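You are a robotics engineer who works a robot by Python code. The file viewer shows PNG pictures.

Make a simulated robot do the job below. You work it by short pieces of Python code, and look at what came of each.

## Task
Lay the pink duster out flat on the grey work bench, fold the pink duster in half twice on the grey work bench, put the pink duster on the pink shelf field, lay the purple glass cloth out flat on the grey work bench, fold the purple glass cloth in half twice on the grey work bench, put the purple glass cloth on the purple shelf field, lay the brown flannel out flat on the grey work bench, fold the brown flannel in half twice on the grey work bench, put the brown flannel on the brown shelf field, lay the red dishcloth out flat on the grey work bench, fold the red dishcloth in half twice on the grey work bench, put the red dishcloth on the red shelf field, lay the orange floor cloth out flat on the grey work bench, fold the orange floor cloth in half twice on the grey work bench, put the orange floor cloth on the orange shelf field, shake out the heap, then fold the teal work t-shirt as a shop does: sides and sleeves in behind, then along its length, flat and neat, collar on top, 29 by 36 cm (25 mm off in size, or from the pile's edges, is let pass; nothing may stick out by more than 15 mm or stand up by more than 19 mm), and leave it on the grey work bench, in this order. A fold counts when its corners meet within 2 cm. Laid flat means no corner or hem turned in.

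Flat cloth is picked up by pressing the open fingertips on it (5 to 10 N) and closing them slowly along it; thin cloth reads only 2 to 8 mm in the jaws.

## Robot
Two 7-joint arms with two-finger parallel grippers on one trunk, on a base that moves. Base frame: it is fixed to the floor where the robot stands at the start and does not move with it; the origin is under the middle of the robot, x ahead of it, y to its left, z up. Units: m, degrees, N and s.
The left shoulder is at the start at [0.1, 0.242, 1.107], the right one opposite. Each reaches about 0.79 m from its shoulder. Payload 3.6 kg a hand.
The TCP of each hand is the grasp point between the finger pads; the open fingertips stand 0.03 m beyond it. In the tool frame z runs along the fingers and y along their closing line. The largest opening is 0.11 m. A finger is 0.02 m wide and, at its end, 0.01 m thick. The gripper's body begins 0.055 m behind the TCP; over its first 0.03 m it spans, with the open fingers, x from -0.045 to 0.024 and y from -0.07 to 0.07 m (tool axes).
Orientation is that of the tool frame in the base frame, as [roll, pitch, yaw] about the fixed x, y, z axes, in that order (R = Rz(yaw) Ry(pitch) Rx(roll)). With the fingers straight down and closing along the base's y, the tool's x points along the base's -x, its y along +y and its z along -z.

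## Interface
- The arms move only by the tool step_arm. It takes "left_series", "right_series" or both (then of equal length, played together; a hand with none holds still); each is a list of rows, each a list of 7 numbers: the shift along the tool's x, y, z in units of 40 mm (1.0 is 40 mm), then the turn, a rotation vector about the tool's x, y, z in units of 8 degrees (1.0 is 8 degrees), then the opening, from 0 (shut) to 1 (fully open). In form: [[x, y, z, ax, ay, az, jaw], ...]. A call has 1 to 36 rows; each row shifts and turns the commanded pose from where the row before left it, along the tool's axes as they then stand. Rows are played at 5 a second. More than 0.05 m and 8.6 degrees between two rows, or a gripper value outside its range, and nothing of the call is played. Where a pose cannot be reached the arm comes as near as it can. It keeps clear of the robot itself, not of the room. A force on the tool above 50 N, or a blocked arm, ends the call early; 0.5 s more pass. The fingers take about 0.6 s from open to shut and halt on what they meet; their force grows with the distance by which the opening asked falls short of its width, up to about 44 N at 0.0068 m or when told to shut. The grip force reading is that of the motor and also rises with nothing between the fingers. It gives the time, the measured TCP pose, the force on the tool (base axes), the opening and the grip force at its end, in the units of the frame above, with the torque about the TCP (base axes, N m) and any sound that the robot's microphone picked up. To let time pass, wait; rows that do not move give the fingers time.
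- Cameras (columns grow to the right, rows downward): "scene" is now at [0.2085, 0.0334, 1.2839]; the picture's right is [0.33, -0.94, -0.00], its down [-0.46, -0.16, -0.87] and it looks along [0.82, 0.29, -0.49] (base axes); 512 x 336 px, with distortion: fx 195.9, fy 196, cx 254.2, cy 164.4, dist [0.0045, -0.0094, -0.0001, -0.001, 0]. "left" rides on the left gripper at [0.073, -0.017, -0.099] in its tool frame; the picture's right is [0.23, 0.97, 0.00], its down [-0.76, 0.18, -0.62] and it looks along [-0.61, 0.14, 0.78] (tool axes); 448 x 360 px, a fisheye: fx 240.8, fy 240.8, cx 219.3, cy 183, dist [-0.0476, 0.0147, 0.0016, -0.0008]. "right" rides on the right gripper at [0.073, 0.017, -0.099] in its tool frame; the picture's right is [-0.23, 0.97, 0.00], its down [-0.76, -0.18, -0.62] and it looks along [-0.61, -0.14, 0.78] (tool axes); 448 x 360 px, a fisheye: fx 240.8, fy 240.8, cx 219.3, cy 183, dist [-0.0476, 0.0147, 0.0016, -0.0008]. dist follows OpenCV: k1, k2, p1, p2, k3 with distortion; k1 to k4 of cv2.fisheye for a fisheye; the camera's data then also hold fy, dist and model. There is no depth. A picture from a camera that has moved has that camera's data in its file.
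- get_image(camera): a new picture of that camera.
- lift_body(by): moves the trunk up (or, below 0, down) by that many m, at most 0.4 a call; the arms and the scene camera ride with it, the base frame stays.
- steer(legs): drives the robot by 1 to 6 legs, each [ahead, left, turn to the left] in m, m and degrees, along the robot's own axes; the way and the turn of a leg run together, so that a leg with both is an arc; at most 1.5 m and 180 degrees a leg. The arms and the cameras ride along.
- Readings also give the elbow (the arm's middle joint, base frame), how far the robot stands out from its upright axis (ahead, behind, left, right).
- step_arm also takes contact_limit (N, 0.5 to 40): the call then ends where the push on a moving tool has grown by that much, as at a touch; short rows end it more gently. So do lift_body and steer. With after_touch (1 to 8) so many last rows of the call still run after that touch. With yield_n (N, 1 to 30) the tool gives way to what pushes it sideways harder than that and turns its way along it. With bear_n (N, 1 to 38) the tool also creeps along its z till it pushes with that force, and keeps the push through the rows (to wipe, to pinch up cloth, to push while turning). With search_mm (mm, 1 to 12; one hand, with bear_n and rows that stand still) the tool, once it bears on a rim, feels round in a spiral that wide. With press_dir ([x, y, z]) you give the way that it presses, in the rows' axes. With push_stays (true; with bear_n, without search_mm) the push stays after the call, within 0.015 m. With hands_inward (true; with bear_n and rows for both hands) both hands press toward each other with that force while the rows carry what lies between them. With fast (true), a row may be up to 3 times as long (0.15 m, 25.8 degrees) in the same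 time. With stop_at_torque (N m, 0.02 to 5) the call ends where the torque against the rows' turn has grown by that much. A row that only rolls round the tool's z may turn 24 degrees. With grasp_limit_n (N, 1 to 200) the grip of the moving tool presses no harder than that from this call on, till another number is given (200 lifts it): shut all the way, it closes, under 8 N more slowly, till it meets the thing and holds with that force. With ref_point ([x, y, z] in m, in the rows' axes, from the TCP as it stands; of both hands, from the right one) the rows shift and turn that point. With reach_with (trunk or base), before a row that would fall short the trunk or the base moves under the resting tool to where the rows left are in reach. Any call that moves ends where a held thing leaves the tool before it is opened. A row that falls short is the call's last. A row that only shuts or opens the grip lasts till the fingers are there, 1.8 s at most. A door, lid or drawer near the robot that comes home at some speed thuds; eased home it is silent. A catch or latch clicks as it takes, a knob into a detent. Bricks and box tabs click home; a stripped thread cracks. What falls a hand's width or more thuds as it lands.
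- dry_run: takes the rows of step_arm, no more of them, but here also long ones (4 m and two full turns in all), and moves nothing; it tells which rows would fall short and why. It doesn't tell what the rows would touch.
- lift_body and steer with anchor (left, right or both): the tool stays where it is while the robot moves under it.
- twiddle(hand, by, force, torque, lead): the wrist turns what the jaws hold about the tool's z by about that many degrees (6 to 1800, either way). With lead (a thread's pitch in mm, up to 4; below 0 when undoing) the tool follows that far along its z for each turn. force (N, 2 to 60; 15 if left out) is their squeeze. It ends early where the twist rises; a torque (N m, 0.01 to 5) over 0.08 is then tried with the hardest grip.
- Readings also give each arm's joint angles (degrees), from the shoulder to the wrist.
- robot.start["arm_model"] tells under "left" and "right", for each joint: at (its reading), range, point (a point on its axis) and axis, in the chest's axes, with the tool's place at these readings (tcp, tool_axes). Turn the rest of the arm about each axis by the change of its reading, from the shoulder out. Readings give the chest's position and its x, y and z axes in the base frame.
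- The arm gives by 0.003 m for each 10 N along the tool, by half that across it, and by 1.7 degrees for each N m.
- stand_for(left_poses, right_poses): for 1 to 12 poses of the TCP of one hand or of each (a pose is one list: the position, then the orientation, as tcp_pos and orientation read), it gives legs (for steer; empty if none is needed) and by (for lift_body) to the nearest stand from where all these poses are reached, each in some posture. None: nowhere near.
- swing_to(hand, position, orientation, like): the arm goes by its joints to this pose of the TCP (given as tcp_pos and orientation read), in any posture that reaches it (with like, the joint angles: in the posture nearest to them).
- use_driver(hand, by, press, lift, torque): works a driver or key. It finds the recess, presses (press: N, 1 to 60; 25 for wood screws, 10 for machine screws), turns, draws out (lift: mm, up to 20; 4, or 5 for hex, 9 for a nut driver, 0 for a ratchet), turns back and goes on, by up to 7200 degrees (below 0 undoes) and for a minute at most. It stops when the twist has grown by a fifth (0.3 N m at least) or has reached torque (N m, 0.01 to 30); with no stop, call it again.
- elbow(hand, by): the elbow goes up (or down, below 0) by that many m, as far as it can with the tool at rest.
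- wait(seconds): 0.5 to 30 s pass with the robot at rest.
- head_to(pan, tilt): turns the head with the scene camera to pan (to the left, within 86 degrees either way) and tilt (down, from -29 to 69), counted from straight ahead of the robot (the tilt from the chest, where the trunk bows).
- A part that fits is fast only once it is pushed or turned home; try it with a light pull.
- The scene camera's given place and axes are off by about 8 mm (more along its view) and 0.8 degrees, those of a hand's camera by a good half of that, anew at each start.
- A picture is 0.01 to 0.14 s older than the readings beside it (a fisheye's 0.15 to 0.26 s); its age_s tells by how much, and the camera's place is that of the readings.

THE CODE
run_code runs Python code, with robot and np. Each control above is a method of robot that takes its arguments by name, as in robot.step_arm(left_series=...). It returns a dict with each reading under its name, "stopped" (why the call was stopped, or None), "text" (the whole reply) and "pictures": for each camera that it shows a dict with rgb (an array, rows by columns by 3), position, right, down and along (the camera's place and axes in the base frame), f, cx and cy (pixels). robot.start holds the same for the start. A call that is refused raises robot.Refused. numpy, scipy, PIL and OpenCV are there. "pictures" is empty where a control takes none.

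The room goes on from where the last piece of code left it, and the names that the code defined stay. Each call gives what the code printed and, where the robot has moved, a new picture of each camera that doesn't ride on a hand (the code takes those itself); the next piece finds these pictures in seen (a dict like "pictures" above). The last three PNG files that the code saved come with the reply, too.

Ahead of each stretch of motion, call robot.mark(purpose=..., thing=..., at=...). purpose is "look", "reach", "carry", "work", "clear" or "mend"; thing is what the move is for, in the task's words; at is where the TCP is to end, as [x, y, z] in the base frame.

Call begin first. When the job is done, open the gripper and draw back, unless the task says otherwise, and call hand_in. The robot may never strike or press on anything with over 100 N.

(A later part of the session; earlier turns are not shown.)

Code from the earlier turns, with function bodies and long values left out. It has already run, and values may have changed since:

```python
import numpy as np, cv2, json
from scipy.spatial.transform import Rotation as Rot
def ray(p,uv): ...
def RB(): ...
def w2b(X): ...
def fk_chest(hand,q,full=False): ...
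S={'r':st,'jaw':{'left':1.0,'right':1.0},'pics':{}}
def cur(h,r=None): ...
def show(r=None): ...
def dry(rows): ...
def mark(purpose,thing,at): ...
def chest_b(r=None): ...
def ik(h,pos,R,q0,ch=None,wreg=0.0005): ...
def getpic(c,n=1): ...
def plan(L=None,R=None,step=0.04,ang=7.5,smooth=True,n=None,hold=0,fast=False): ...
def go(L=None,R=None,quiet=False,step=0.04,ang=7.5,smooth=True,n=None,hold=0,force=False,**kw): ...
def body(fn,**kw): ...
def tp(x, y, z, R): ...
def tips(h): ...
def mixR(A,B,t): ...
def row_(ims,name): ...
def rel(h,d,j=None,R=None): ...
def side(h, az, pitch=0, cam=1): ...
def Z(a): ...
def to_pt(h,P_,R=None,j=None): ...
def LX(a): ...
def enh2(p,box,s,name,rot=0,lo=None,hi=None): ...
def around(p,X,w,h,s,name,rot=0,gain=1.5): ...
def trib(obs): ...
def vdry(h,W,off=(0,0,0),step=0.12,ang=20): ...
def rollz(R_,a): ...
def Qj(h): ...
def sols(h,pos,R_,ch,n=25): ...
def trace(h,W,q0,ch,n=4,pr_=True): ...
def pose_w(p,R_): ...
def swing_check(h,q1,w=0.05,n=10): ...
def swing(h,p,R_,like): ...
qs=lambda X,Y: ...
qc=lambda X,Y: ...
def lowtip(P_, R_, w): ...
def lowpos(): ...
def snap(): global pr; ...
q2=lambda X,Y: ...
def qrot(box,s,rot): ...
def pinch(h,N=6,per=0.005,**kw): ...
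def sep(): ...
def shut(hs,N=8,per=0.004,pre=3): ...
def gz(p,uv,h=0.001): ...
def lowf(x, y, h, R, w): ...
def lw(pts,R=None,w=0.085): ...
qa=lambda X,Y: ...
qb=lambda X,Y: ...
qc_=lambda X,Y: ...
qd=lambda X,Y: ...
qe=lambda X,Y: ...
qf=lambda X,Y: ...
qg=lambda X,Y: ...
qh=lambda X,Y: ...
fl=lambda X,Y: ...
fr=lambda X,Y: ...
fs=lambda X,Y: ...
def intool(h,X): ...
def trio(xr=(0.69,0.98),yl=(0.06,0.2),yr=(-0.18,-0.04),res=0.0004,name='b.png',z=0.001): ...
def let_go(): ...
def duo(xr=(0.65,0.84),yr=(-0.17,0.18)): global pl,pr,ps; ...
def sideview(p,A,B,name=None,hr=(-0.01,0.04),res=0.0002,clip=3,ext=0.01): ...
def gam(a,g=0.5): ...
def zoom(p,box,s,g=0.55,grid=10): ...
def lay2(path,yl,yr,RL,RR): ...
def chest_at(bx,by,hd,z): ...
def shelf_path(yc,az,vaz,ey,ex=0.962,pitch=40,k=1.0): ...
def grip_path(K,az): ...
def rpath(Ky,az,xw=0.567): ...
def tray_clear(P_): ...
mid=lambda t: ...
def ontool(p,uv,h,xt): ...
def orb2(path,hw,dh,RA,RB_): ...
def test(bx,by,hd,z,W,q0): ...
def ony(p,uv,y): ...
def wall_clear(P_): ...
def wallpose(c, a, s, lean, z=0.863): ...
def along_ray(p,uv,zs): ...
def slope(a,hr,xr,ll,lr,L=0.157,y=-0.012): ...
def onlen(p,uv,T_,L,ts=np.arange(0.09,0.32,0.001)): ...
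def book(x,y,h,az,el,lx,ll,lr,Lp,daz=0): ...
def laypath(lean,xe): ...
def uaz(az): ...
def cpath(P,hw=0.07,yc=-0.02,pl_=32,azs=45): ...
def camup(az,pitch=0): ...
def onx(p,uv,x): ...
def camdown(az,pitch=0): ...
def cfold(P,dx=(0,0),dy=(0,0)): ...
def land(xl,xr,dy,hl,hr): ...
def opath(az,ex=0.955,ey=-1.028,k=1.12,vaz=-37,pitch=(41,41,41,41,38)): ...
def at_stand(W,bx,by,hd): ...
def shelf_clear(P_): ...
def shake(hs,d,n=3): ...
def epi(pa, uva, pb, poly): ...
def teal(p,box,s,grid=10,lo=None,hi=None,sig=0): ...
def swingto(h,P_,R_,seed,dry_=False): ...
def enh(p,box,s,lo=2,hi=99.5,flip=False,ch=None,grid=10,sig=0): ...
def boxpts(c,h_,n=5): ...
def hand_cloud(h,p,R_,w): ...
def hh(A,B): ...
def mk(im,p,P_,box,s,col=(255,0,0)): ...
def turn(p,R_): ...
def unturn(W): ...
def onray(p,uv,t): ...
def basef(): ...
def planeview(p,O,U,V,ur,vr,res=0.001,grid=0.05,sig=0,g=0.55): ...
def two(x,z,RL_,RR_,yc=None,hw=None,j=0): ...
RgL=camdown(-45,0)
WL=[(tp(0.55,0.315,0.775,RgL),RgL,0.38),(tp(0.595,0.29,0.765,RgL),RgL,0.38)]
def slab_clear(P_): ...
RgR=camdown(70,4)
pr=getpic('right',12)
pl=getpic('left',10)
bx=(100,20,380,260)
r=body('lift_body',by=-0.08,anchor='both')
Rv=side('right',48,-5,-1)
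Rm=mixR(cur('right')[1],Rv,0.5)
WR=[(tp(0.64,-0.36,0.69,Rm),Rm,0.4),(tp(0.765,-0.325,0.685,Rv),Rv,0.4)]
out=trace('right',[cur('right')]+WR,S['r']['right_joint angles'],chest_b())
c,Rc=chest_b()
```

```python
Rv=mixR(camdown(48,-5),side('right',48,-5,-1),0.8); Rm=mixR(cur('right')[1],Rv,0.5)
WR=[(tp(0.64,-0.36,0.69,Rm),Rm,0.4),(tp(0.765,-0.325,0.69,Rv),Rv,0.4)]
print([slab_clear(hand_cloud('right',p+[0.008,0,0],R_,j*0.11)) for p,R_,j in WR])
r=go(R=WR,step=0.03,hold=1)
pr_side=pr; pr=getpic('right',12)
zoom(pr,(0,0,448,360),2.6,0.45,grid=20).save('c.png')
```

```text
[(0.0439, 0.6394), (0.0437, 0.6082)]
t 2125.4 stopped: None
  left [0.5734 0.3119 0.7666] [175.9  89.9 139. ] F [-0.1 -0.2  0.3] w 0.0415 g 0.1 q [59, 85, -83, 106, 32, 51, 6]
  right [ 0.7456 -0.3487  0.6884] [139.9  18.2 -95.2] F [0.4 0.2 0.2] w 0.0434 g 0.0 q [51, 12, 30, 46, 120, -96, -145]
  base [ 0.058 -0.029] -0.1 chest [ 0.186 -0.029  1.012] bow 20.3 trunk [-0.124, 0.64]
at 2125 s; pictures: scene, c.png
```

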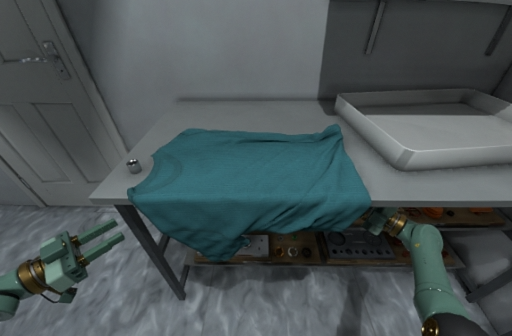

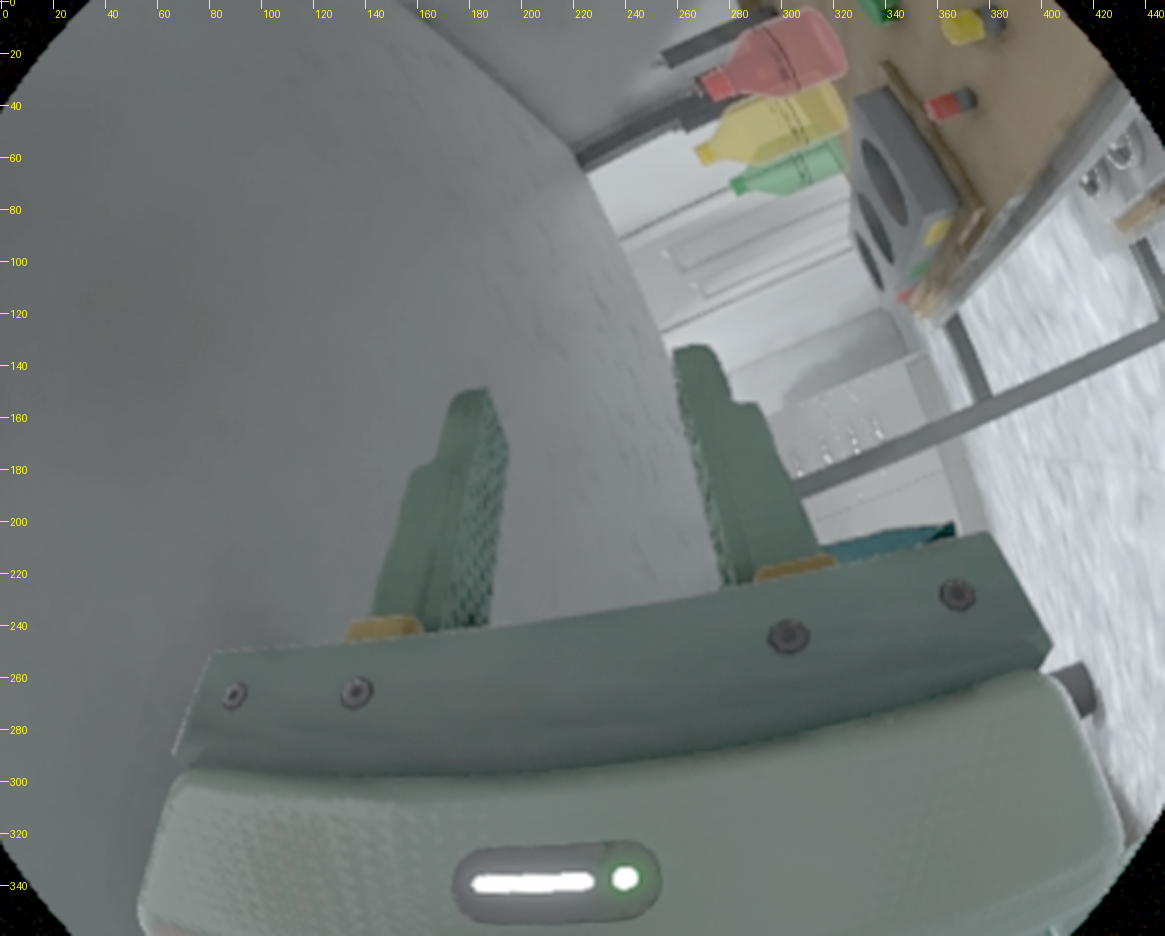

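```python
r=body('lift_body',by=-0.10,anchor='both'); show(r)
Rv=camdown(72,-22)
WR=[(tp(0.735,-0.295,0.665,Rv),Rv,0.35)]
print([slab_clear(hand_cloud('right',p+[0.008,0,0],R_,j*0.11)) for p,R_,j in WR])
out=trace('right',[cur('right')]+WR,S['r']['right_joint angles'],chest_b())
c,Rc=chest_b(); print((fk_chest('right',out[-1][0],True)[2]@Rc.T+c).round(3))
r=go(R=WR,step=0.03,hold=1)
pr=getpic('right',12)
zoom(pr,(100,0,448,260),3.4,0.45,grid=20).save('c.png')
```

```text
t 2127.6 stopped: None
  left [0.5732 0.3121 0.7671] [176.4  89.9 138.6] F [-0.7  0.2  0.1] w 0.0415 g 0.1 q [66, 105, -75, 125, 36, 48, 10]
  right [ 0.7451 -0.3472  0.6884] [139.8  17.8 -95.3] F [-0.1 -0.  -0.3] w 0.0434 g 0.0 q [47, 12, 27, 84, 121, -91, -120]
  base [ 0.058 -0.029] -0.1 chest [ 0.234 -0.03   0.91 ] bow 29.0 trunk [-0.024, 0.74]
[(0.1251, 0.5776)]
   [  47   12   27   84  120  -91 -120] e 0.000 elbow [ 0.37 -0.35  0.62]
   [  57   19   13   49  162 -120  -56] e 0.000 elbow [ 0.41 -0.38  0.66]
[[ 0.251 -0.203  0.901]
 [ 0.251 -0.271  0.901]
 [ 0.293 -0.301  0.822]
 [ 0.415 -0.378  0.655]
 [ 0.493 -0.416  0.613]
 [ 0.672 -0.489  0.583]
 [ 0.688 -0.44   0.603]]
t 2130.7 stopped: None
  left [0.576  0.312  0.7662] [-172.8   89.9  127.8] F [-0.6 -0.1  0. ] w 0.0415 g 0.0 q [66, 104, -75, 125, 36, 48, 10]
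  right [ 0.7262 -0.3212  0.6527] [-107.1   67.8  178.8] F [-0.6  0.8  0. ] w 0.0392 g 0.1 q [57, 17, 18, 49, 159, -123, -53]
  base [ 0.059 -0.029] -0.1 chest [ 0.234 -0.03   0.91 ] bow 29.0 trunk [-0.024, 0.74]
at 2131 s; pictures: scene, c.png
```

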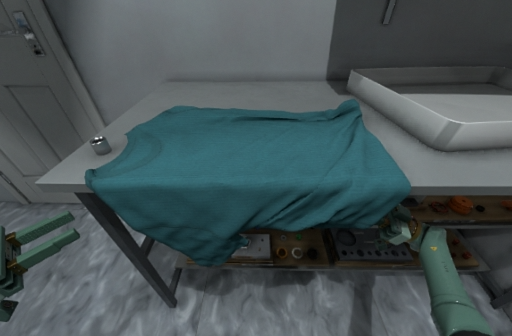

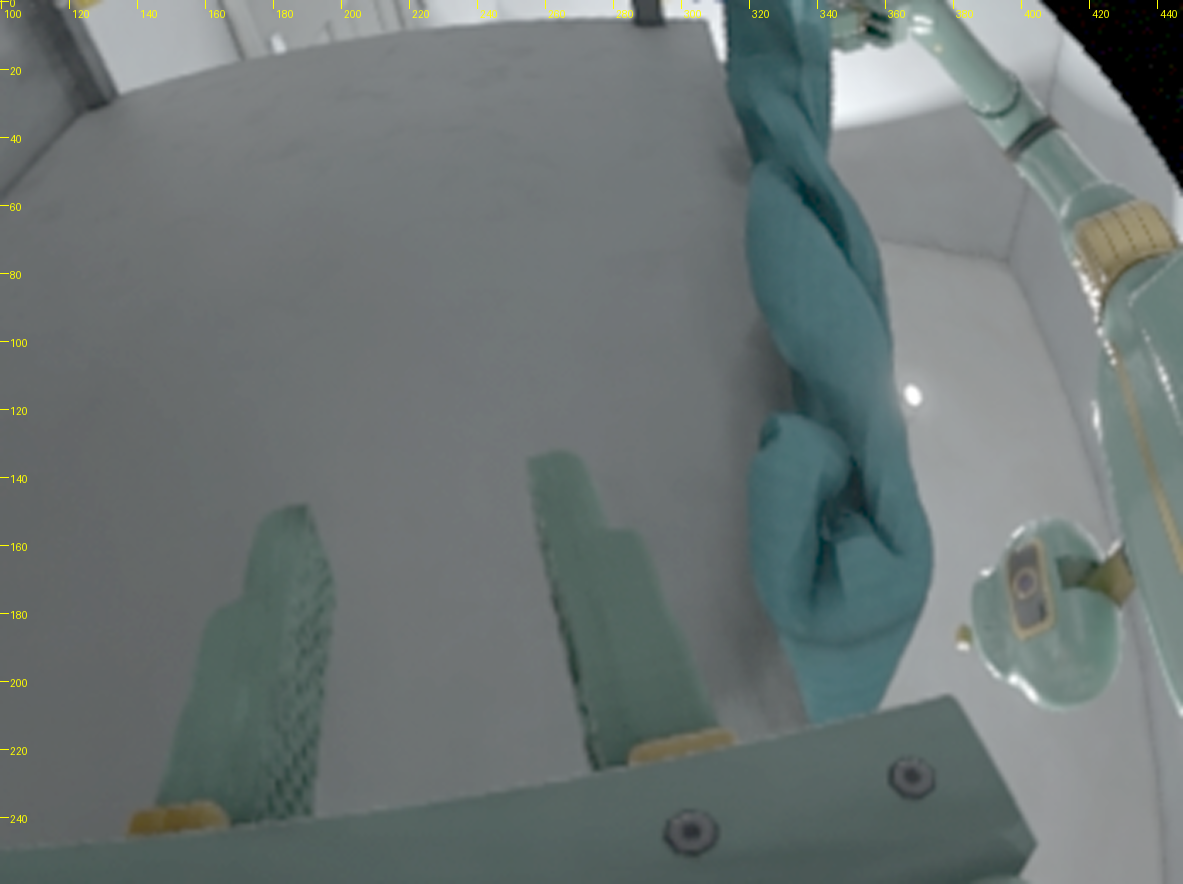

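```python
pr=getpic('right',24)
bx=(300,85,385,220)
row_([zoom(pr,bx,7,0.45),enh(pr,bx,7,sig=3,lo=4,hi=96)],'c.png')
for a,b in(((345,189),(235,125)),((328,122),(222,92)),((322,160),(212,110)),((345,135),(240,97))):
    print(trib([(pr,a),(pr_side,b)]))
c0=w2b(pr['position']); print(c0)
for uv in((345,189),(321,160),(322,126),(330,121),(346,138),(369,160),(350,150),(340,160)):
    dd=RB().T@ray(pr,np.array([uv],float))[0]
    print(uv,[(c0+dd*(z-c0[2])/dd[2]).round(3).tolist() for z in(0.69,0.71,0.73)])
```

```text
(array([ 0.6363, -0.2679,  0.7373]), array([5.2, 5.1]))
(array([ 0.66  , -0.2151,  0.7124]), array([0.2, 0.2]))
(array([ 0.6633, -0.2497,  0.7239]), array([2.8, 2.5]))
(array([ 0.6398, -0.2197,  0.721 ]), array([2.2, 2. ]))
[ 0.69156535 -0.37528302  0.54351268]
(345, 189) [[0.653, -0.297, 0.69], [0.648, -0.286, 0.71], [0.643, -0.275, 0.73]]
(321, 160) [[0.671, -0.275, 0.69], [0.668, -0.261, 0.71], [0.666, -0.248, 0.73]]
(322, 126) [[0.67, -0.242, 0.69], [0.667, -0.224, 0.71], [0.664, -0.205, 0.73]]
(330, 121) [[0.662, -0.235, 0.69], [0.659, -0.216, 0.71], [0.655, -0.197, 0.73]]
(346, 138) [[0.65, -0.252, 0.69], [0.644, -0.235, 0.71], [0.638, -0.218, 0.73]]
(369, 160) [[0.632, -0.27, 0.69], [0.624, -0.256, 0.71], [0.616, -0.241, 0.73]]
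(350, 150) [[0.647, -0.263, 0.69], [0.641, -0.248, 0.71], [0.635, -0.232, 0.73]]
(340, 160) [[0.656, -0.273, 0.69], [0.651, -0.259, 0.71], [0.647, -0.245, 0.73]]
at 2131 s; pictures: c.png
```

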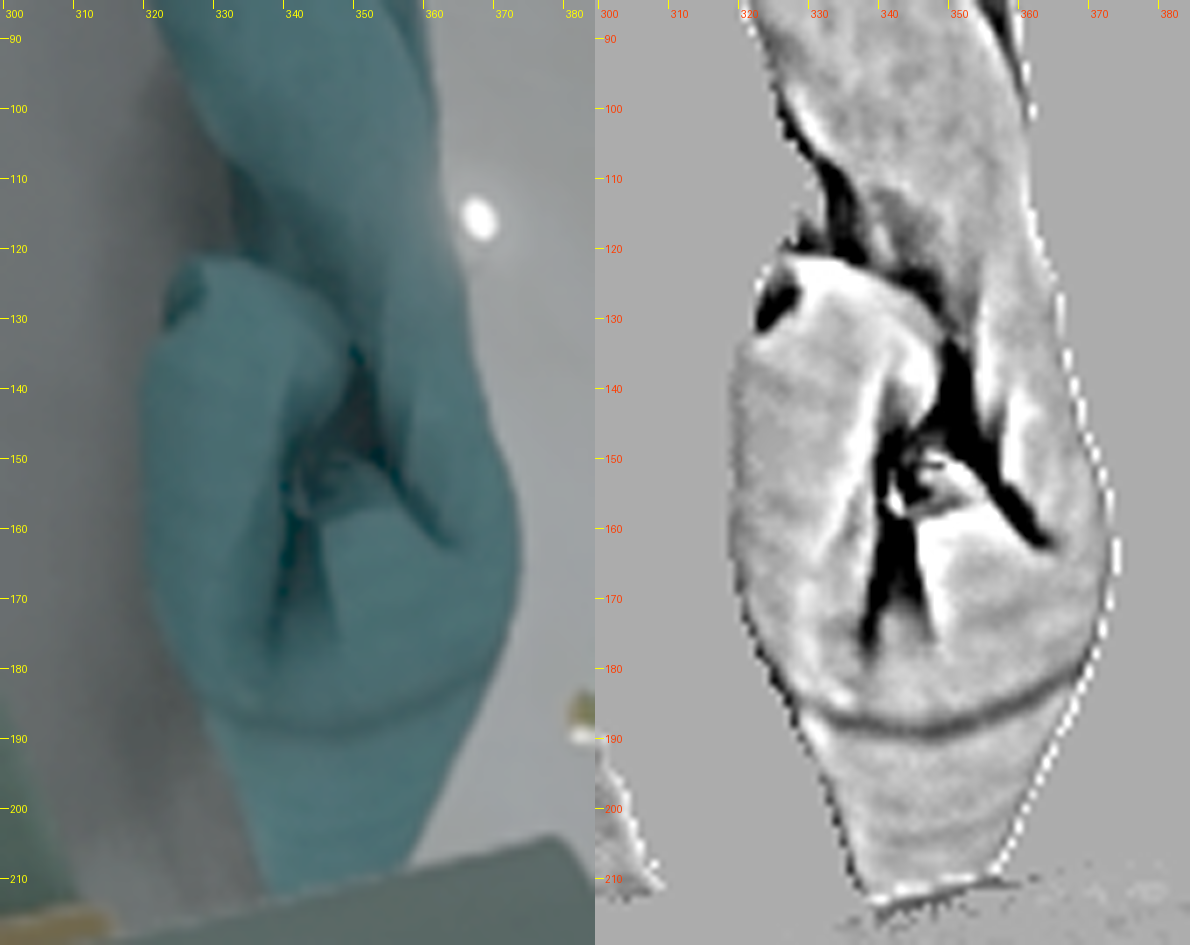

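```python
pl=getpic('left',10); ps=getpic('scene',10)
print('leg',gz(pl,[(341,198),(317,180)],-0.02).round(3),'slab corner',gz(pl,(329,227),-0.02).round(3))
bx=(120,0,280,200)
row_([enh(pl,bx,4.5,sig=3,lo=4,hi=96),enh(ps,(80,165,230,275),6,sig=3,lo=4,hi=96)],'c.png')
```

```text
leg [[0.699 0.361 0.8  ]
 [0.699 0.332 0.8  ]] slab corner [[0.65  0.368 0.8  ]]
at 2131 s; pictures: c.png
```

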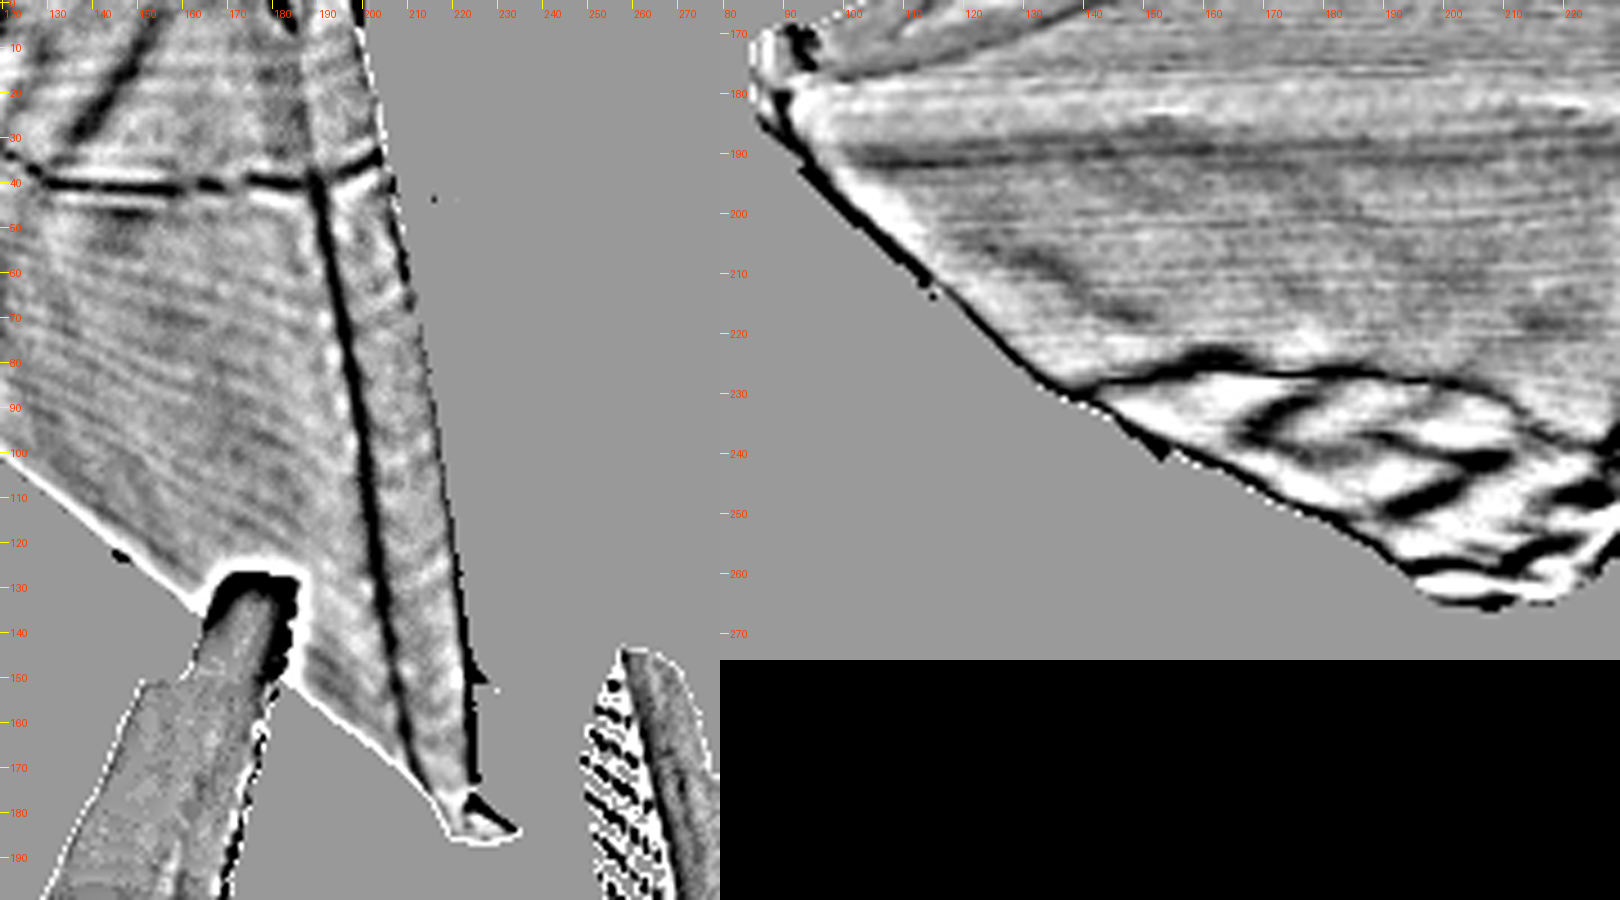

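```python
J,e=trib([(pl,(190,40)),(ps,(138,229.5))]); print(J,e)
print(trib([(pl,(204,34)),(ps,(136,229.5))]))
RgL=camdown(-52,0); z=RgL[:,2]
Gs=J+0.016*z+np.array([0.003,0.001,0.003])
WL=[to_pt('left',Gs-0.06*z,RgL,0.36),to_pt('left',Gs,RgL,0.36)]
Rr=camdown(60,0)
WR=[(tp(0.62,-0.37,0.68,Rr),Rr,0.35),(tp(0.53,-0.33,0.74,camdown(55,5)),camdown(55,5),0.35)]
print([slab_clear(hand_cloud('left',p,R_,j*0.11)) for p,R_,j in WL],[slab_clear(hand_cloud('right',p,R_,j*0.11)) for p,R_,j in WR])
print(dry(plan(WL,WR)))
```

```text
[0.6215 0.2102 0.7097] [3.5 1.5]
(array([0.6264, 0.2195, 0.7024]), array([3.6, 1.4]))
[(0.0722, 0.0459), (0.0563, 0.0178)] [(0.0851, 0.6532), (0.0948, 0.6254)]
every row is in reach
at 2131 s; pictures: scene
```

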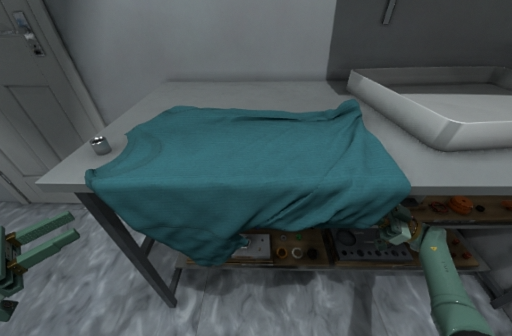

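```python
mark('reach','teal work t-shirt',tp(*Gs,RgL))
pl_a=pl
r=go(L=[to_pt('left',Gs-0.055*z+[0,0,-0.005],RgL,0.36)],R=WR,step=0.03,hold=1)
pl=getpic('left',10); ps=getpic('scene',6)
bx=(140,20,300,220)
row_([zoom(pl,bx,4.5,0.5),enh(pl,bx,4.5,sig=3,lo=4,hi=96)],'c.png')
```

```text
t 2133.1 stopped: None
  left [0.5798 0.2636 0.7099] [  99.    89.7 -151.4] F [-0.2  1.1 -0.1] w 0.0397 g 0.1 q [62, 92, -76, 120, 29, 46, 9]
  right [ 0.5141 -0.3556  0.7415] [52.8 85.1  2.2] F [-0.4  1.1 -0.1] w 0.0392 g 0.1 q [12, 18, 47, 128, 143, -103, -22]
  base [ 0.058 -0.029] -0.1 chest [ 0.234 -0.03   0.91 ] bow 28.9 trunk [-0.024, 0.74]
at 2133 s; pictures: scene, c.png
```

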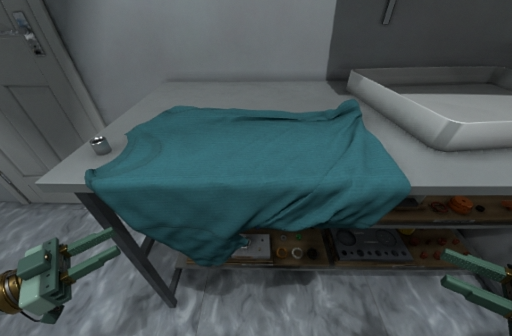

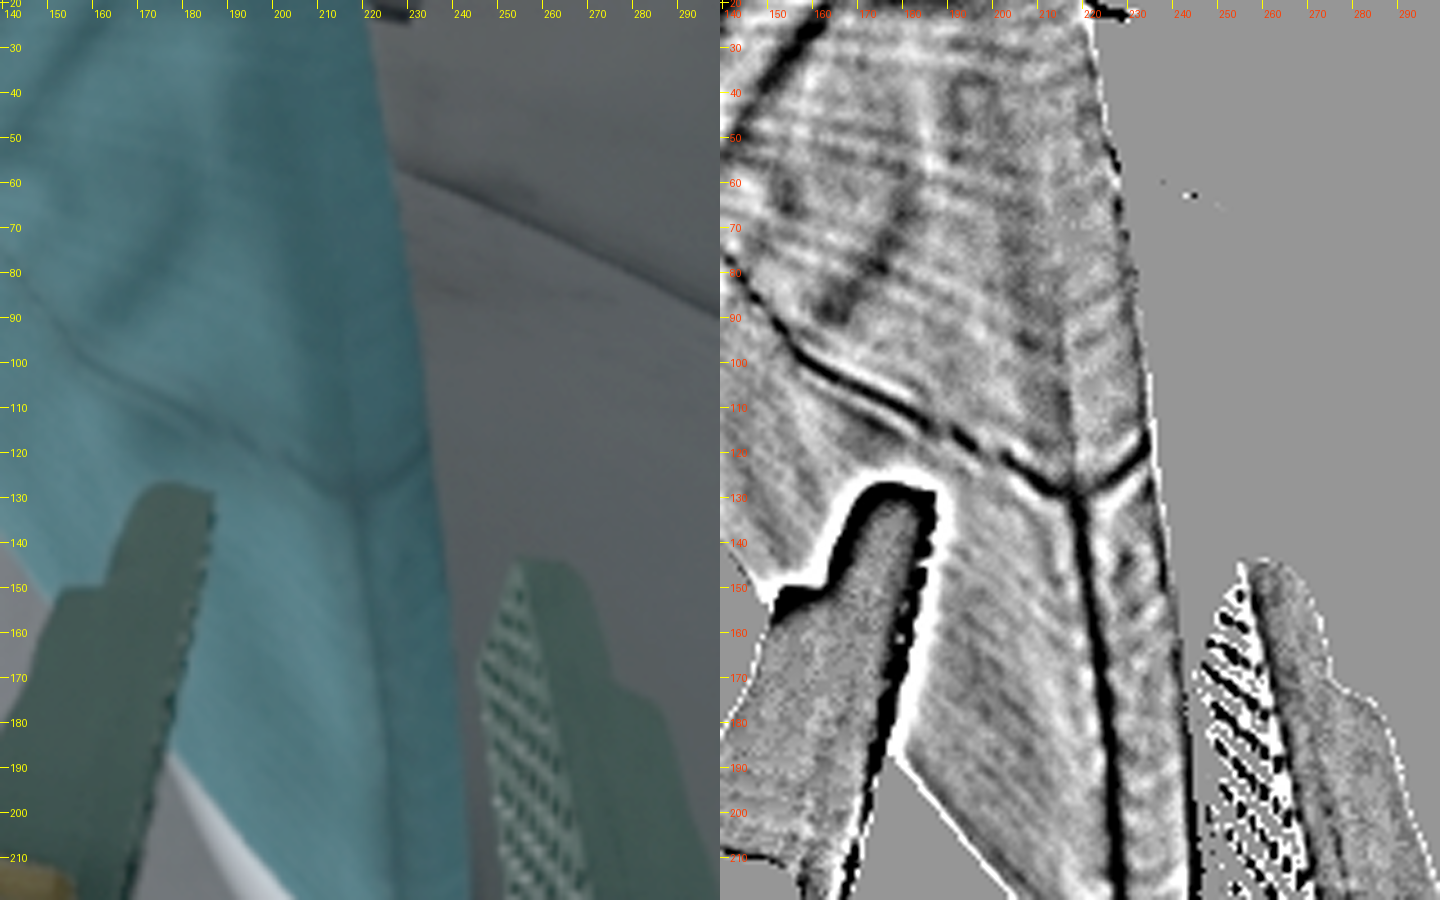

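```python
J,e=trib([(pl,(218,130)),(pl_a,(189.5,40))]); print(J,e)
J2,e=trib([(pl,(218,130)),(pl_a,(189.5,40)),(ps,(138,229.5))]); print(J2,e)
print(cur('left')[1].T@(J-tips('left')))
RgL=camdown(-58,0); z=RgL[:,2]
Gs=J+0.019*z+0.002*RgL[:,1]*np.sign(RgL[0,1])+[0,0,0.002]
W=[to_pt('left',Gs,RgL,0.33)]
print(Gs,slab_clear(hand_cloud('left',W[0][0],RgL,0.036)))
r=go(L=W,step=0.018,hold=1)
pl=getpic('left',8); ps=getpic('scene',6)
bx=(140,60,300,240)
row_([zoom(pl,bx,4.5,0.5),enh(pl,bx,4.5,sig=3,lo=4,hi=96)],'c.png')
zoom(ps,(80,190,190,280),7,0.55).save('a.png')
```

```text
[0.6188 0.2153 0.7115] [0.9 0.8]
[0.6208 0.2109 0.7112] [3.4 2.4 2. ]
[-0.00131834  0.00144564  0.03206111]
[0.63056456 0.20024692 0.7135    ] (0.0532, 0.0079)
t 2134.2 stopped: None
code26:39: UserWarning: Gimbal lock detected. Setting third angle to zero since it is not possible to uniquely determine all angles.
  if not quiet or r['stopped']: show(r)
  left [0.6154 0.2262 0.7124] [-58.3  90.    0. ] F [ 0.2 -1.   0.3] w 0.0365 g 0.0 q [67, 82, -72, 116, 18, 39, 25]
  right [ 0.5143 -0.3556  0.7416] [53.  85.1  2.1] F [-0.8  0.6  1. ] w 0.0392 g 0.1 q [12, 18, 47, 128, 143, -103, -22]
  base [ 0.059 -0.029] -0.1 chest [ 0.234 -0.03   0.91 ] bow 28.9 trunk [-0.024, 0.74]
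at 2134 s; pictures: scene, c.png, a.png
```

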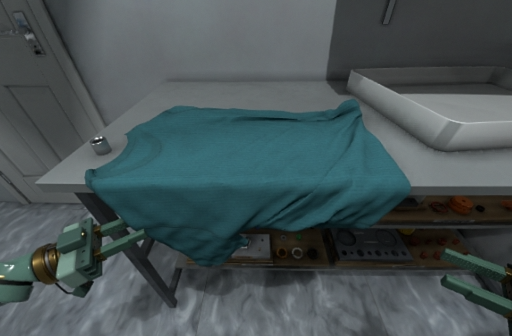

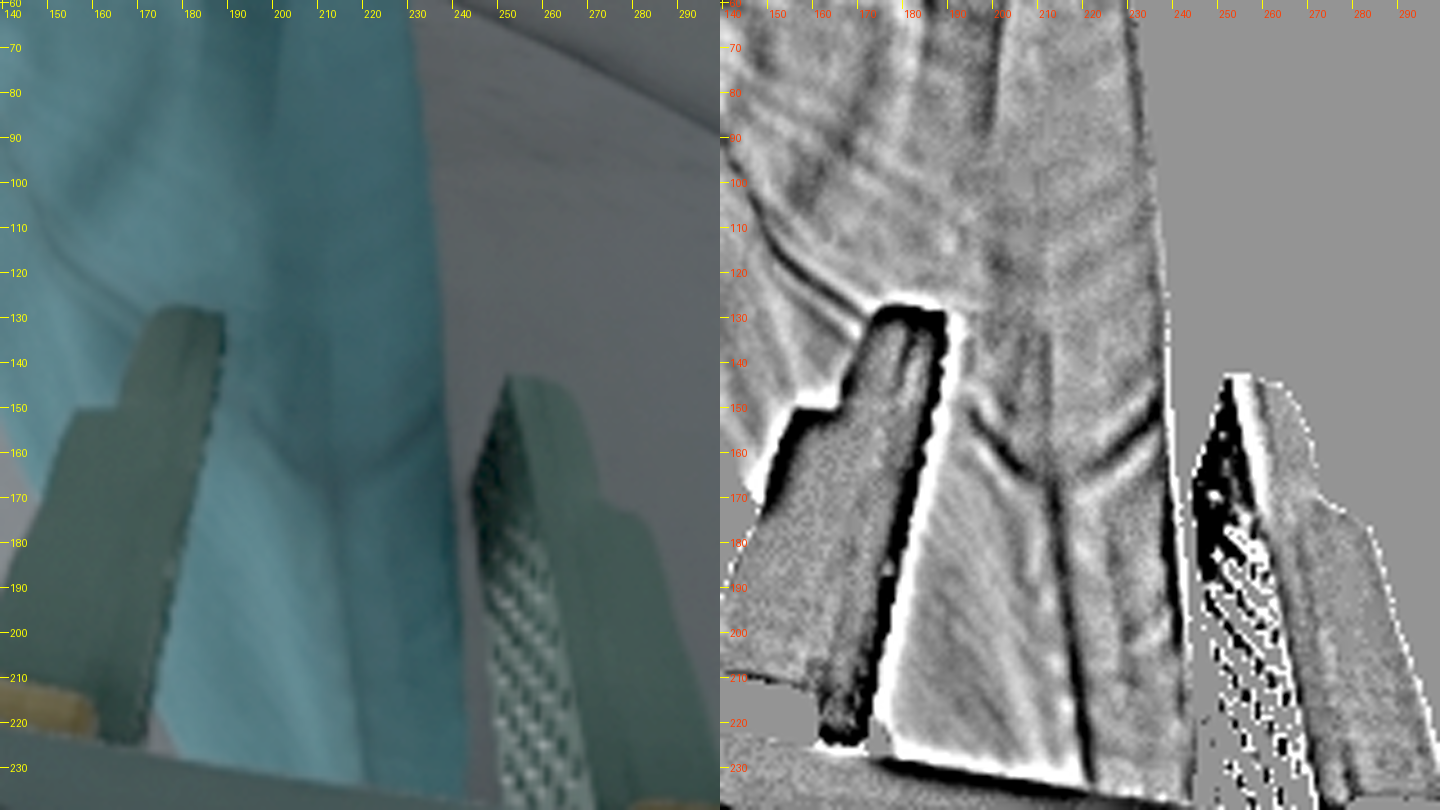

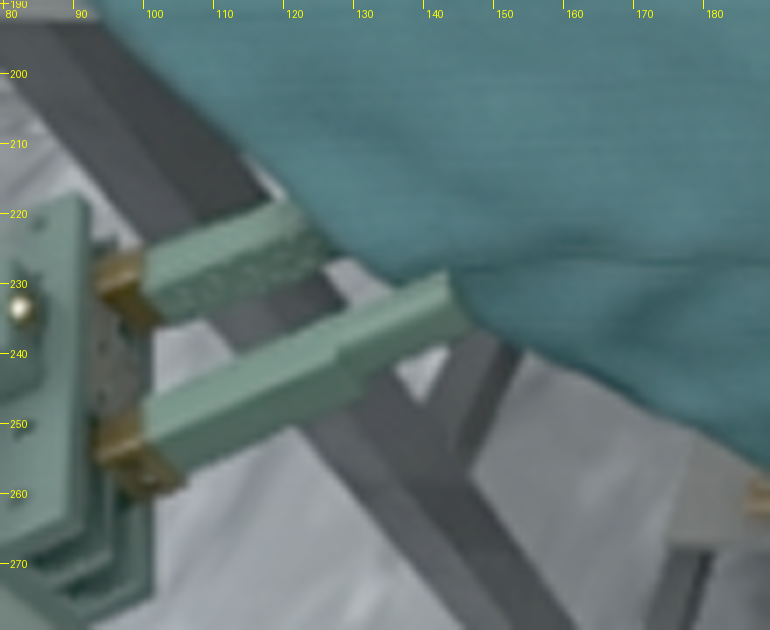

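```python
import warnings; warnings.filterwarnings('ignore')
r=go(L=[rel('left',0.002*z,j=0.0)],n=5,smooth=False,hold=3)
pl=getpic('left',4); zoom(pl,(140,60,300,240),4,0.5).save('c.png')
R1=side('left',-62,25,-1); R2=side('left',-55,55,-1)
Ra_=mixR(cur('left')[1],R1,0.6)
WL=[(tp(0.575,0.20,0.80,Ra_),Ra_,0),(tp(0.59,0.16,0.98,R1),R1,0)]
print([slab_clear(hand_cloud('left',p,R_,0.003)) for p,R_,j in WL])
out=trace('left',[cur('left')]+WL,S['r']['left_joint angles'],chest_b())
print(dry(plan(WL)))
for R2 in(side('left',-55,55,-1),side('left',-62,25,-1),side('left',-40,30,-1)):
    trace('left',[(tp(0.59,0.16,1.69,R1),R1),(tp(0.60,0.05,1.86,R2),R2)],out[-1][0],(np.array([0.06,-0.03,1.62]),np.eye(3)))
```

```text
t 2136.9 stopped: None
  left [0.6171 0.2239 0.7107] [ 41.4  89.7 -99.9] F [-0.2  0.1  0.5] w 0.0027 g 31.6 q [67, 82, -72, 116, 18, 39, 25]
  right [ 0.5143 -0.3557  0.7415] [52.8 85.1  2.3] F [ 0.6 -0.   0. ] w 0.0392 g 0.0 q [12, 18, 47, 128, 143, -103, -22]
  base [ 0.059 -0.029] -0.1 chest [ 0.234 -0.03   0.91 ] bow 28.9 trunk [-0.024, 0.74]
[(0.0483, 0.0821), (0.1517, 0.1815)]
   [ 67  82 -72 115  17  39  26] e 0.000 elbow [0.3  0.52 0.85]
   [ 59 108 -49 139  13  20 111] e 0.000 elbow [0.23 0.52 0.97]
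   [ 41 145  -7 126  23  49 163] e 0.000 elbow [0.22 0.4  1.15]
every row is in reach
   [-26 145  16  90  17  53 167] e 0.000 elbow [0.22 0.38 1.84]
   [-23 145  33  86  12  49 170] e 0.177 elbow [0.21 0.38 1.85]
   [-26 145  16  90  17  53 167] e 0.000 elbow [0.22 0.38 1.84]
   [-26 145  37  87  27  41 170] e 0.080 elbow [0.22 0.38 1.85]
   [-26 145  16  90  17  53 167] e 0.000 elbow [0.22 0.38 1.84]
   [-43 145  83  78 131 -64 120] e 0.075 elbow [0.27 0.37 1.82]
at 2137 s; pictures: scene, c.png
```

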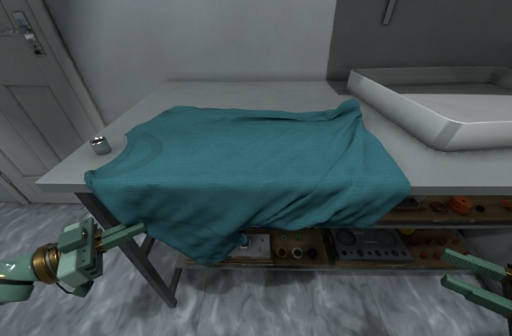

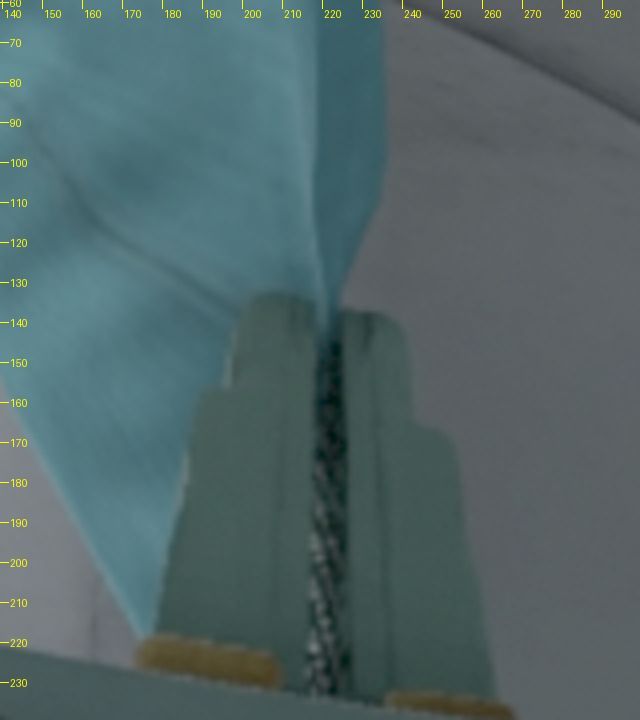

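```python
chT=(np.array([0.06,-0.03,1.62]),np.eye(3))
Rh=side('left',-55,25,-1)
for seed in([110,40,-110,80,100,-60,20],[120,20,-100,70,120,-60,0],[90,60,-60,90,90,-70,20]):
    print(seed); out=trace('left',[(tp(0.62,0.08,1.84,Rh),Rh),(tp(0.60,0.30,1.62,side('left',-62,30,-1)),side('left',-62,30,-1))],seed,chT)
chL=(np.array([0.42,0.0,1.2]),Rot.from_euler('y',8,degrees=True).as_matrix())
for az,pit in((-55,40),(-40,45),(-30,50)):
    Rl=side('left',az,pit,-1); Rs=side('left',-62,30,-1)
    print(az,pit); trace('left',[(tp(0.92,0.33,1.1,Rs),Rs),(tp(1.04,0.32,0.84,Rl),Rl)],out[-1][0],chL)
```

```text
[110, 40, -110, 80, 100, -60, 20]
   [ 132   36 -101   68  157  -63   85] e 0.000 elbow [0.28 0.37 1.8 ]
   [102  65 -86  74 162 -81  57] e 0.000 elbow [0.23 0.48 1.65]
[120, 20, -100, 70, 120, -60, 0]
   [ 135   35 -106   68  161  -61   82] e 0.000 elbow [0.28 0.37 1.81]
   [102  65 -86  74 162 -81  57] e 0.000 elbow [0.23 0.48 1.65]
[90, 60, -60, 90, 90, -70, 20]
   [112  33 -63  68 132 -81 103] e 0.000 elbow [0.33 0.36 1.74]
   [ 82  63 -56  74 151 -90  67] e 0.000 elbow [0.25 0.48 1.61]
-55 40
   [ 69  73 -51  89 150 -74  54] e 0.000 elbow [0.55 0.53 1.16]
   [ 65  36 -57  35 135 -68  27] e 0.000 elbow [0.67 0.41 1.07]
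-40 45
   [ 69  73 -51  89 150 -74  54] e 0.000 elbow [0.55 0.53 1.16]
   [ 63  45 -65  59 114 -47  55] e 0.000 elbow [0.64 0.44 1.07]
-30 50
   [ 69  73 -51  89 150 -74  54] e 0.000 elbow [0.55 0.53 1.16]
   [ 67  47 -72  66  97 -44  82] e 0.000 elbow [0.64 0.45 1.08]
at 2137 s; pictures: none, as the robot has not moved
```

```python
mark('work','teal work t-shirt',[0.61,0.10,1.85])
Ra_=mixR(cur('left')[1],R1,0.5); Rb_=mixR(cur('left')[1],R1,0.8)
WL=[(tp(0.585,0.195,0.78,Ra_),Ra_,0),(tp(0.60,0.17,0.88,Rb_),Rb_,0)]
print([slab_clear(hand_cloud('left',p,R_,0.003)) for p,R_,j in WL])
r=go(L=WL,step=0.03)
r=body('lift_body',by=0.4); show(r)
ps=getpic('scene',3); print(tips('left'))
zoom(ps,(0,0,512,336),2.0,0.6,grid=50).save('a.png')
Ph=np.array([0.62,0.08,1.84-0.31])
swingto('left',tp(*Ph,Rh),Rh,[112,33,-63,68,132,-81,103],dry_=True)
```

```text
[(0.043, 0.0667), (0.0586, 0.0908)]
t 2140.2 stopped: None
  left [0.5845 0.1937 0.8909] [ 24.6  17.6 -68.4] F [-0.2  0.3 -0.1] w 0.0027 g 31.5 q [36, 124, -12, 136, 25, 26, 137]
  right [ 0.5143 -0.3557  0.7414] [52.8 85.1  2.3] F [ 0.1 -0.3  0.2] w 0.0392 g 0.0 q [12, 18, 47, 128, 143, -103, -22]
  base [ 0.059 -0.029] -0.1 chest [ 0.234 -0.03   0.91 ] bow 28.9 trunk [-0.024, 0.74]
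t 2145.8 stopped: None
  left [0.5846 0.1929 1.2901] [ 24.9  17.7 -68.2] F [ 0.4  0.2 -1.4] w 0.0027 g 31.9 q [-27, 140, 10, 104, 41, 42, 121]
  right [ 0.5129 -0.3552  1.1421] [53.1 85.1  1.8] F [0.4 0.9 0.3] w 0.0392 g 0.0 q [4, 38, 17, 104, 133, -76, -41]
  base [ 0.059 -0.029] -0.1 chest [ 0.081 -0.029  1.31 ] bow 3.4 trunk [-0.424, 0.34]
[0.59942616 0.16904968 1.27948637]
swing left [116.  36. -63.  74. 131. -81. 107.] 0.0001
at 2146 s; pictures: scene, a.png
```

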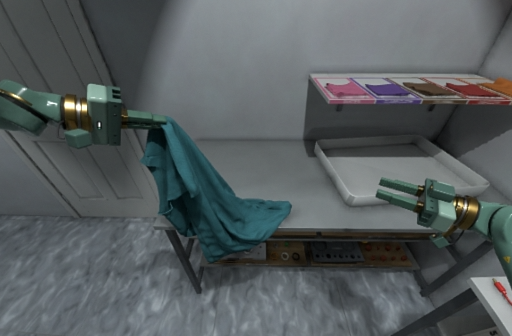

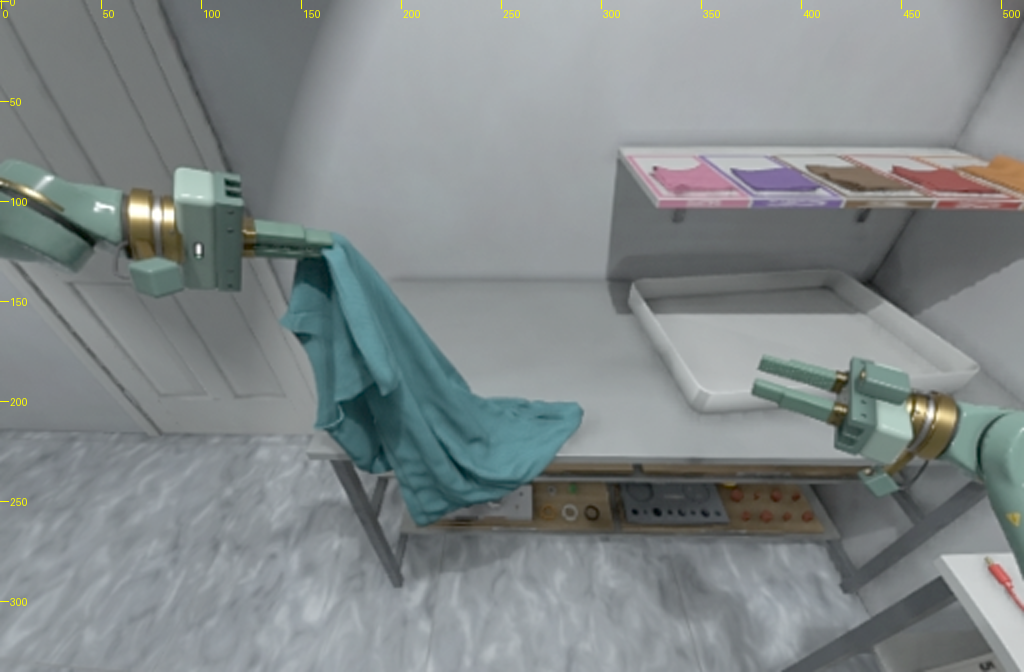

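```python
r=body('lift_body',by=0.31); show(r)
Ph=np.array([0.62,0.08,1.84])
q1,e=swingto('left',tp(*Ph,Rh),Rh,[112,33,-63,68,132,-81,103],dry_=True)
q0=np.array(S['r']['left_joint angles']); c,Rc=chest_b()
for t in np.linspace(0,1,6):
    p,R_=fk_chest('left',q0*(1-t)+q1*t)[:2]; print((Rc@p+c).round(2),(Rc@R_)[:,2].round(2),(Rc@R_)[:,0].round(2))
```

```text
t 2151.4 stopped: None
  left [0.5834 0.1918 1.6012] [ 24.9  17.7 -68.2] F [-0.1 -0.2 -0.8] w 0.0027 g 31.9 q [-34, 144, 9, 99, 43, 46, 119]
  right [ 0.5144 -0.3552  1.4524] [53.5 85.2  1.6] F [-0.3  0.8 -0.6] w 0.0392 g 0.0 q [5, 41, 12, 100, 134, -72, -44]
  base [ 0.059 -0.029] -0.1 chest [ 0.061 -0.031  1.617] bow 0.1 trunk [-0.734, 0.03]
swing left [113.  33. -63.  68. 132. -82. 103.] 0.0
[0.58 0.19 1.6 ] [ 0.49 -0.79 -0.36] [-0.86 -0.4  -0.3 ]
[0.59 0.46 1.74] [ 0.97 -0.25 -0.  ] [-0.23 -0.89 -0.4 ]
[0.55 0.61 1.71] [0.99 0.14 0.03] [ 0.14 -0.99  0.01]
[0.62 0.55 1.65] [ 0.99 -0.03 -0.13] [ 0.02 -0.93  0.35]
[0.68 0.33 1.72] [ 0.84 -0.51 -0.2 ] [-0.41 -0.83  0.37]
[0.6  0.1  1.85] [ 0.52 -0.74 -0.42] [-0.82 -0.57  0.  ]
at 2151 s; pictures: scene
```

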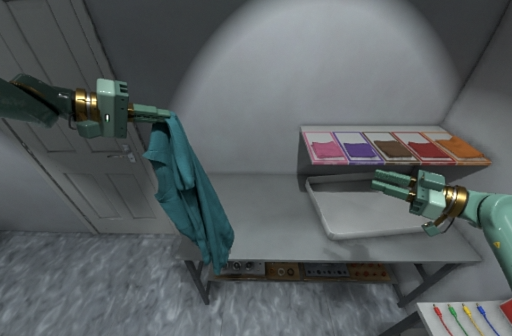

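```python
try:
    r=swingto('left',tp(*Ph,Rh),Rh,[112,33,-63,68,132,-81,103]); show(r)
except robot.Refused as ex: print('refused',ex)
```

```text
swing left [113.  33. -63.  68. 132. -82. 103.] 0.0
refused it found no way there; nothing moved
at 2153 s; pictures: scene
```

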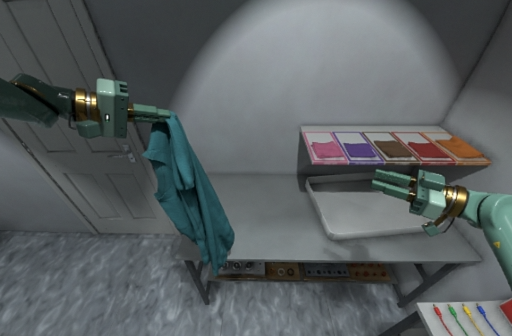

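```python
q0=np.array(S['r']['left_joint angles']); ch=chest_b()
def jpath(h,q0,q1,ch):
    c,Rc=ch; P_=np.array([Rc@fk_chest(h,q0*(1-t)+q1*t)[0]+c for t in np.linspace(0,1,11)])
    d=P_[-1]-P_[0]; s=np.clip((P_-P_[0])@d/(d@d),0,1); dev=np.linalg.norm(P_-P_[0]-s[:,None]*d,axis=1).max()
    return round(float(dev),3),round(float(min(P_[0,2],P_[-1,2])-P_[:,2].min()),3)
for Pm,az,pit in(((0.72,0.12,1.72),-35,0),((0.72,0.15,1.74),-25,-10),((0.70,0.10,1.75),-40,-10)):
    Rm=mixR(camdown(az,pit),side('left',az,pit,-1),0.8)
    out=trace('left',[cur('left'),(tp(*Pm,Rm),Rm)],q0,ch,n=8); qm=out[-1][0]
    print(vdry('left',[(tp(*Pm,Rm),Rm,0)]))
    s=qm.copy(); s[4]=120; s[5]=-60; s[6]=90
    q1,e=ik('left',tp(*Ph,Rh),Rh,s); print('   ->',q1.round(),round(e,3),jpath('left',qm,q1,ch))
```

```text
[-33 144   9  99  43  46 119] e 0.000 elbow [0.24 0.39 1.81]
   [-47 145  40  88 110  19  78] e 0.000 elbow [0.29 0.37 1.78]
every row is in reach
   -> [-46. 145.  75.  68. 160. -62.  83.] 0.0 (0.028, 0.0)
   [-33 144   9  99  43  46 119] e 0.000 elbow [0.24 0.39 1.81]
   [-45 145  36  94 134  38  47] e 0.000 elbow [0.28 0.38 1.79]
every row is in reach
   -> [-46. 145.  75.  68. 160. -62.  83.] 0.0 (0.038, 0.0)
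   [-33 144   9  99  43  46 119] e 0.000 elbow [0.24 0.39 1.81]
   [-49 143  44  90 105  30  75] e 0.000 elbow [0.29 0.38 1.77]
every row is in reach
   -> [-46. 145.  75.  68. 160. -62.  83.] 0.0 (0.036, 0.0)
at 2153 s; pictures: scene
```

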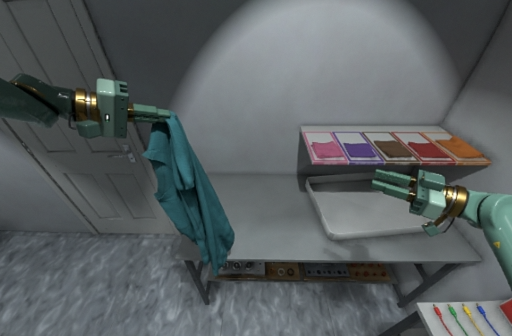

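```python
best=[]
for Pm in((0.66,0.22,1.68),(0.70,0.28,1.70),(0.64,0.30,1.66)):
  for az,pit in((-35,5),(-20,0),(-45,15)):
    Rm=mixR(camdown(az,pit),side('left',az,pit,-1),0.85)
    for seed in([30,90,-20,100,60,20,110],[50,70,-30,100,100,-20,70],[10,100,0,100,80,10,90],[60,80,-50,100,80,-20,110]):
        qm,e=ik('left',tp(*Pm,Rm),Rm,seed)
        if e>0.002: continue
        q1,e1=ik('left',tp(*Ph,Rh),Rh,[113,33,-63,68,132,-82,103])
        a=jpath('left',q0,qm,ch); b=jpath('left',qm,q1,ch)
        best.append((max(a[0],b[0]),a,b,Pm,az,pit,qm.round()))
best.sort(key=lambda x:x[0])
for b in best[:8]: print(b)
```

```text
(0.137, (0.137, 0.0), (0.056, 0.0), (0.64, 0.3, 1.66), -20, 0, array([ 50.,  69., -32., 110.,  60., -30., 112.]))
(0.137, (0.137, 0.0), (0.056, 0.0), (0.64, 0.3, 1.66), -20, 0, array([ 49.,  69., -32., 110.,  60., -30., 112.]))
(0.15, (0.15, 0.0), (0.06, 0.0), (0.64, 0.3, 1.66), -20, 0, array([ 60.,  73., -46., 110.,  53., -25., 120.]))
(0.194, (0.194, 0.0), (0.032, 0.0), (0.64, 0.3, 1.66), -35, 5, array([ 55.,  67., -32.,  97., 115., -39.,  63.]))
(0.194, (0.028, 0.0), (0.194, 0.0), (0.64, 0.3, 1.66), -20, 0, array([-25., 125.,  11., 110., 120.,  30.,  58.]))
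(0.209, (0.209, 0.0), (0.03, 0.0), (0.64, 0.3, 1.66), -35, 5, array([ 64.,  71., -45.,  97., 121., -33.,  58.]))
(0.221, (0.221, 0.0), (0.044, 0.0), (0.66, 0.22, 1.68), -20, 0, array([ 54.,  49., -28., 111.,  53., -51., 119.]))
(0.223, (0.223, 0.0), (0.043, 0.0), (0.66, 0.22, 1.68), -20, 0, array([ 57.,  52., -33., 111.,  51., -48., 122.]))
at 2153 s; pictures: none, as the robot has not moved
```

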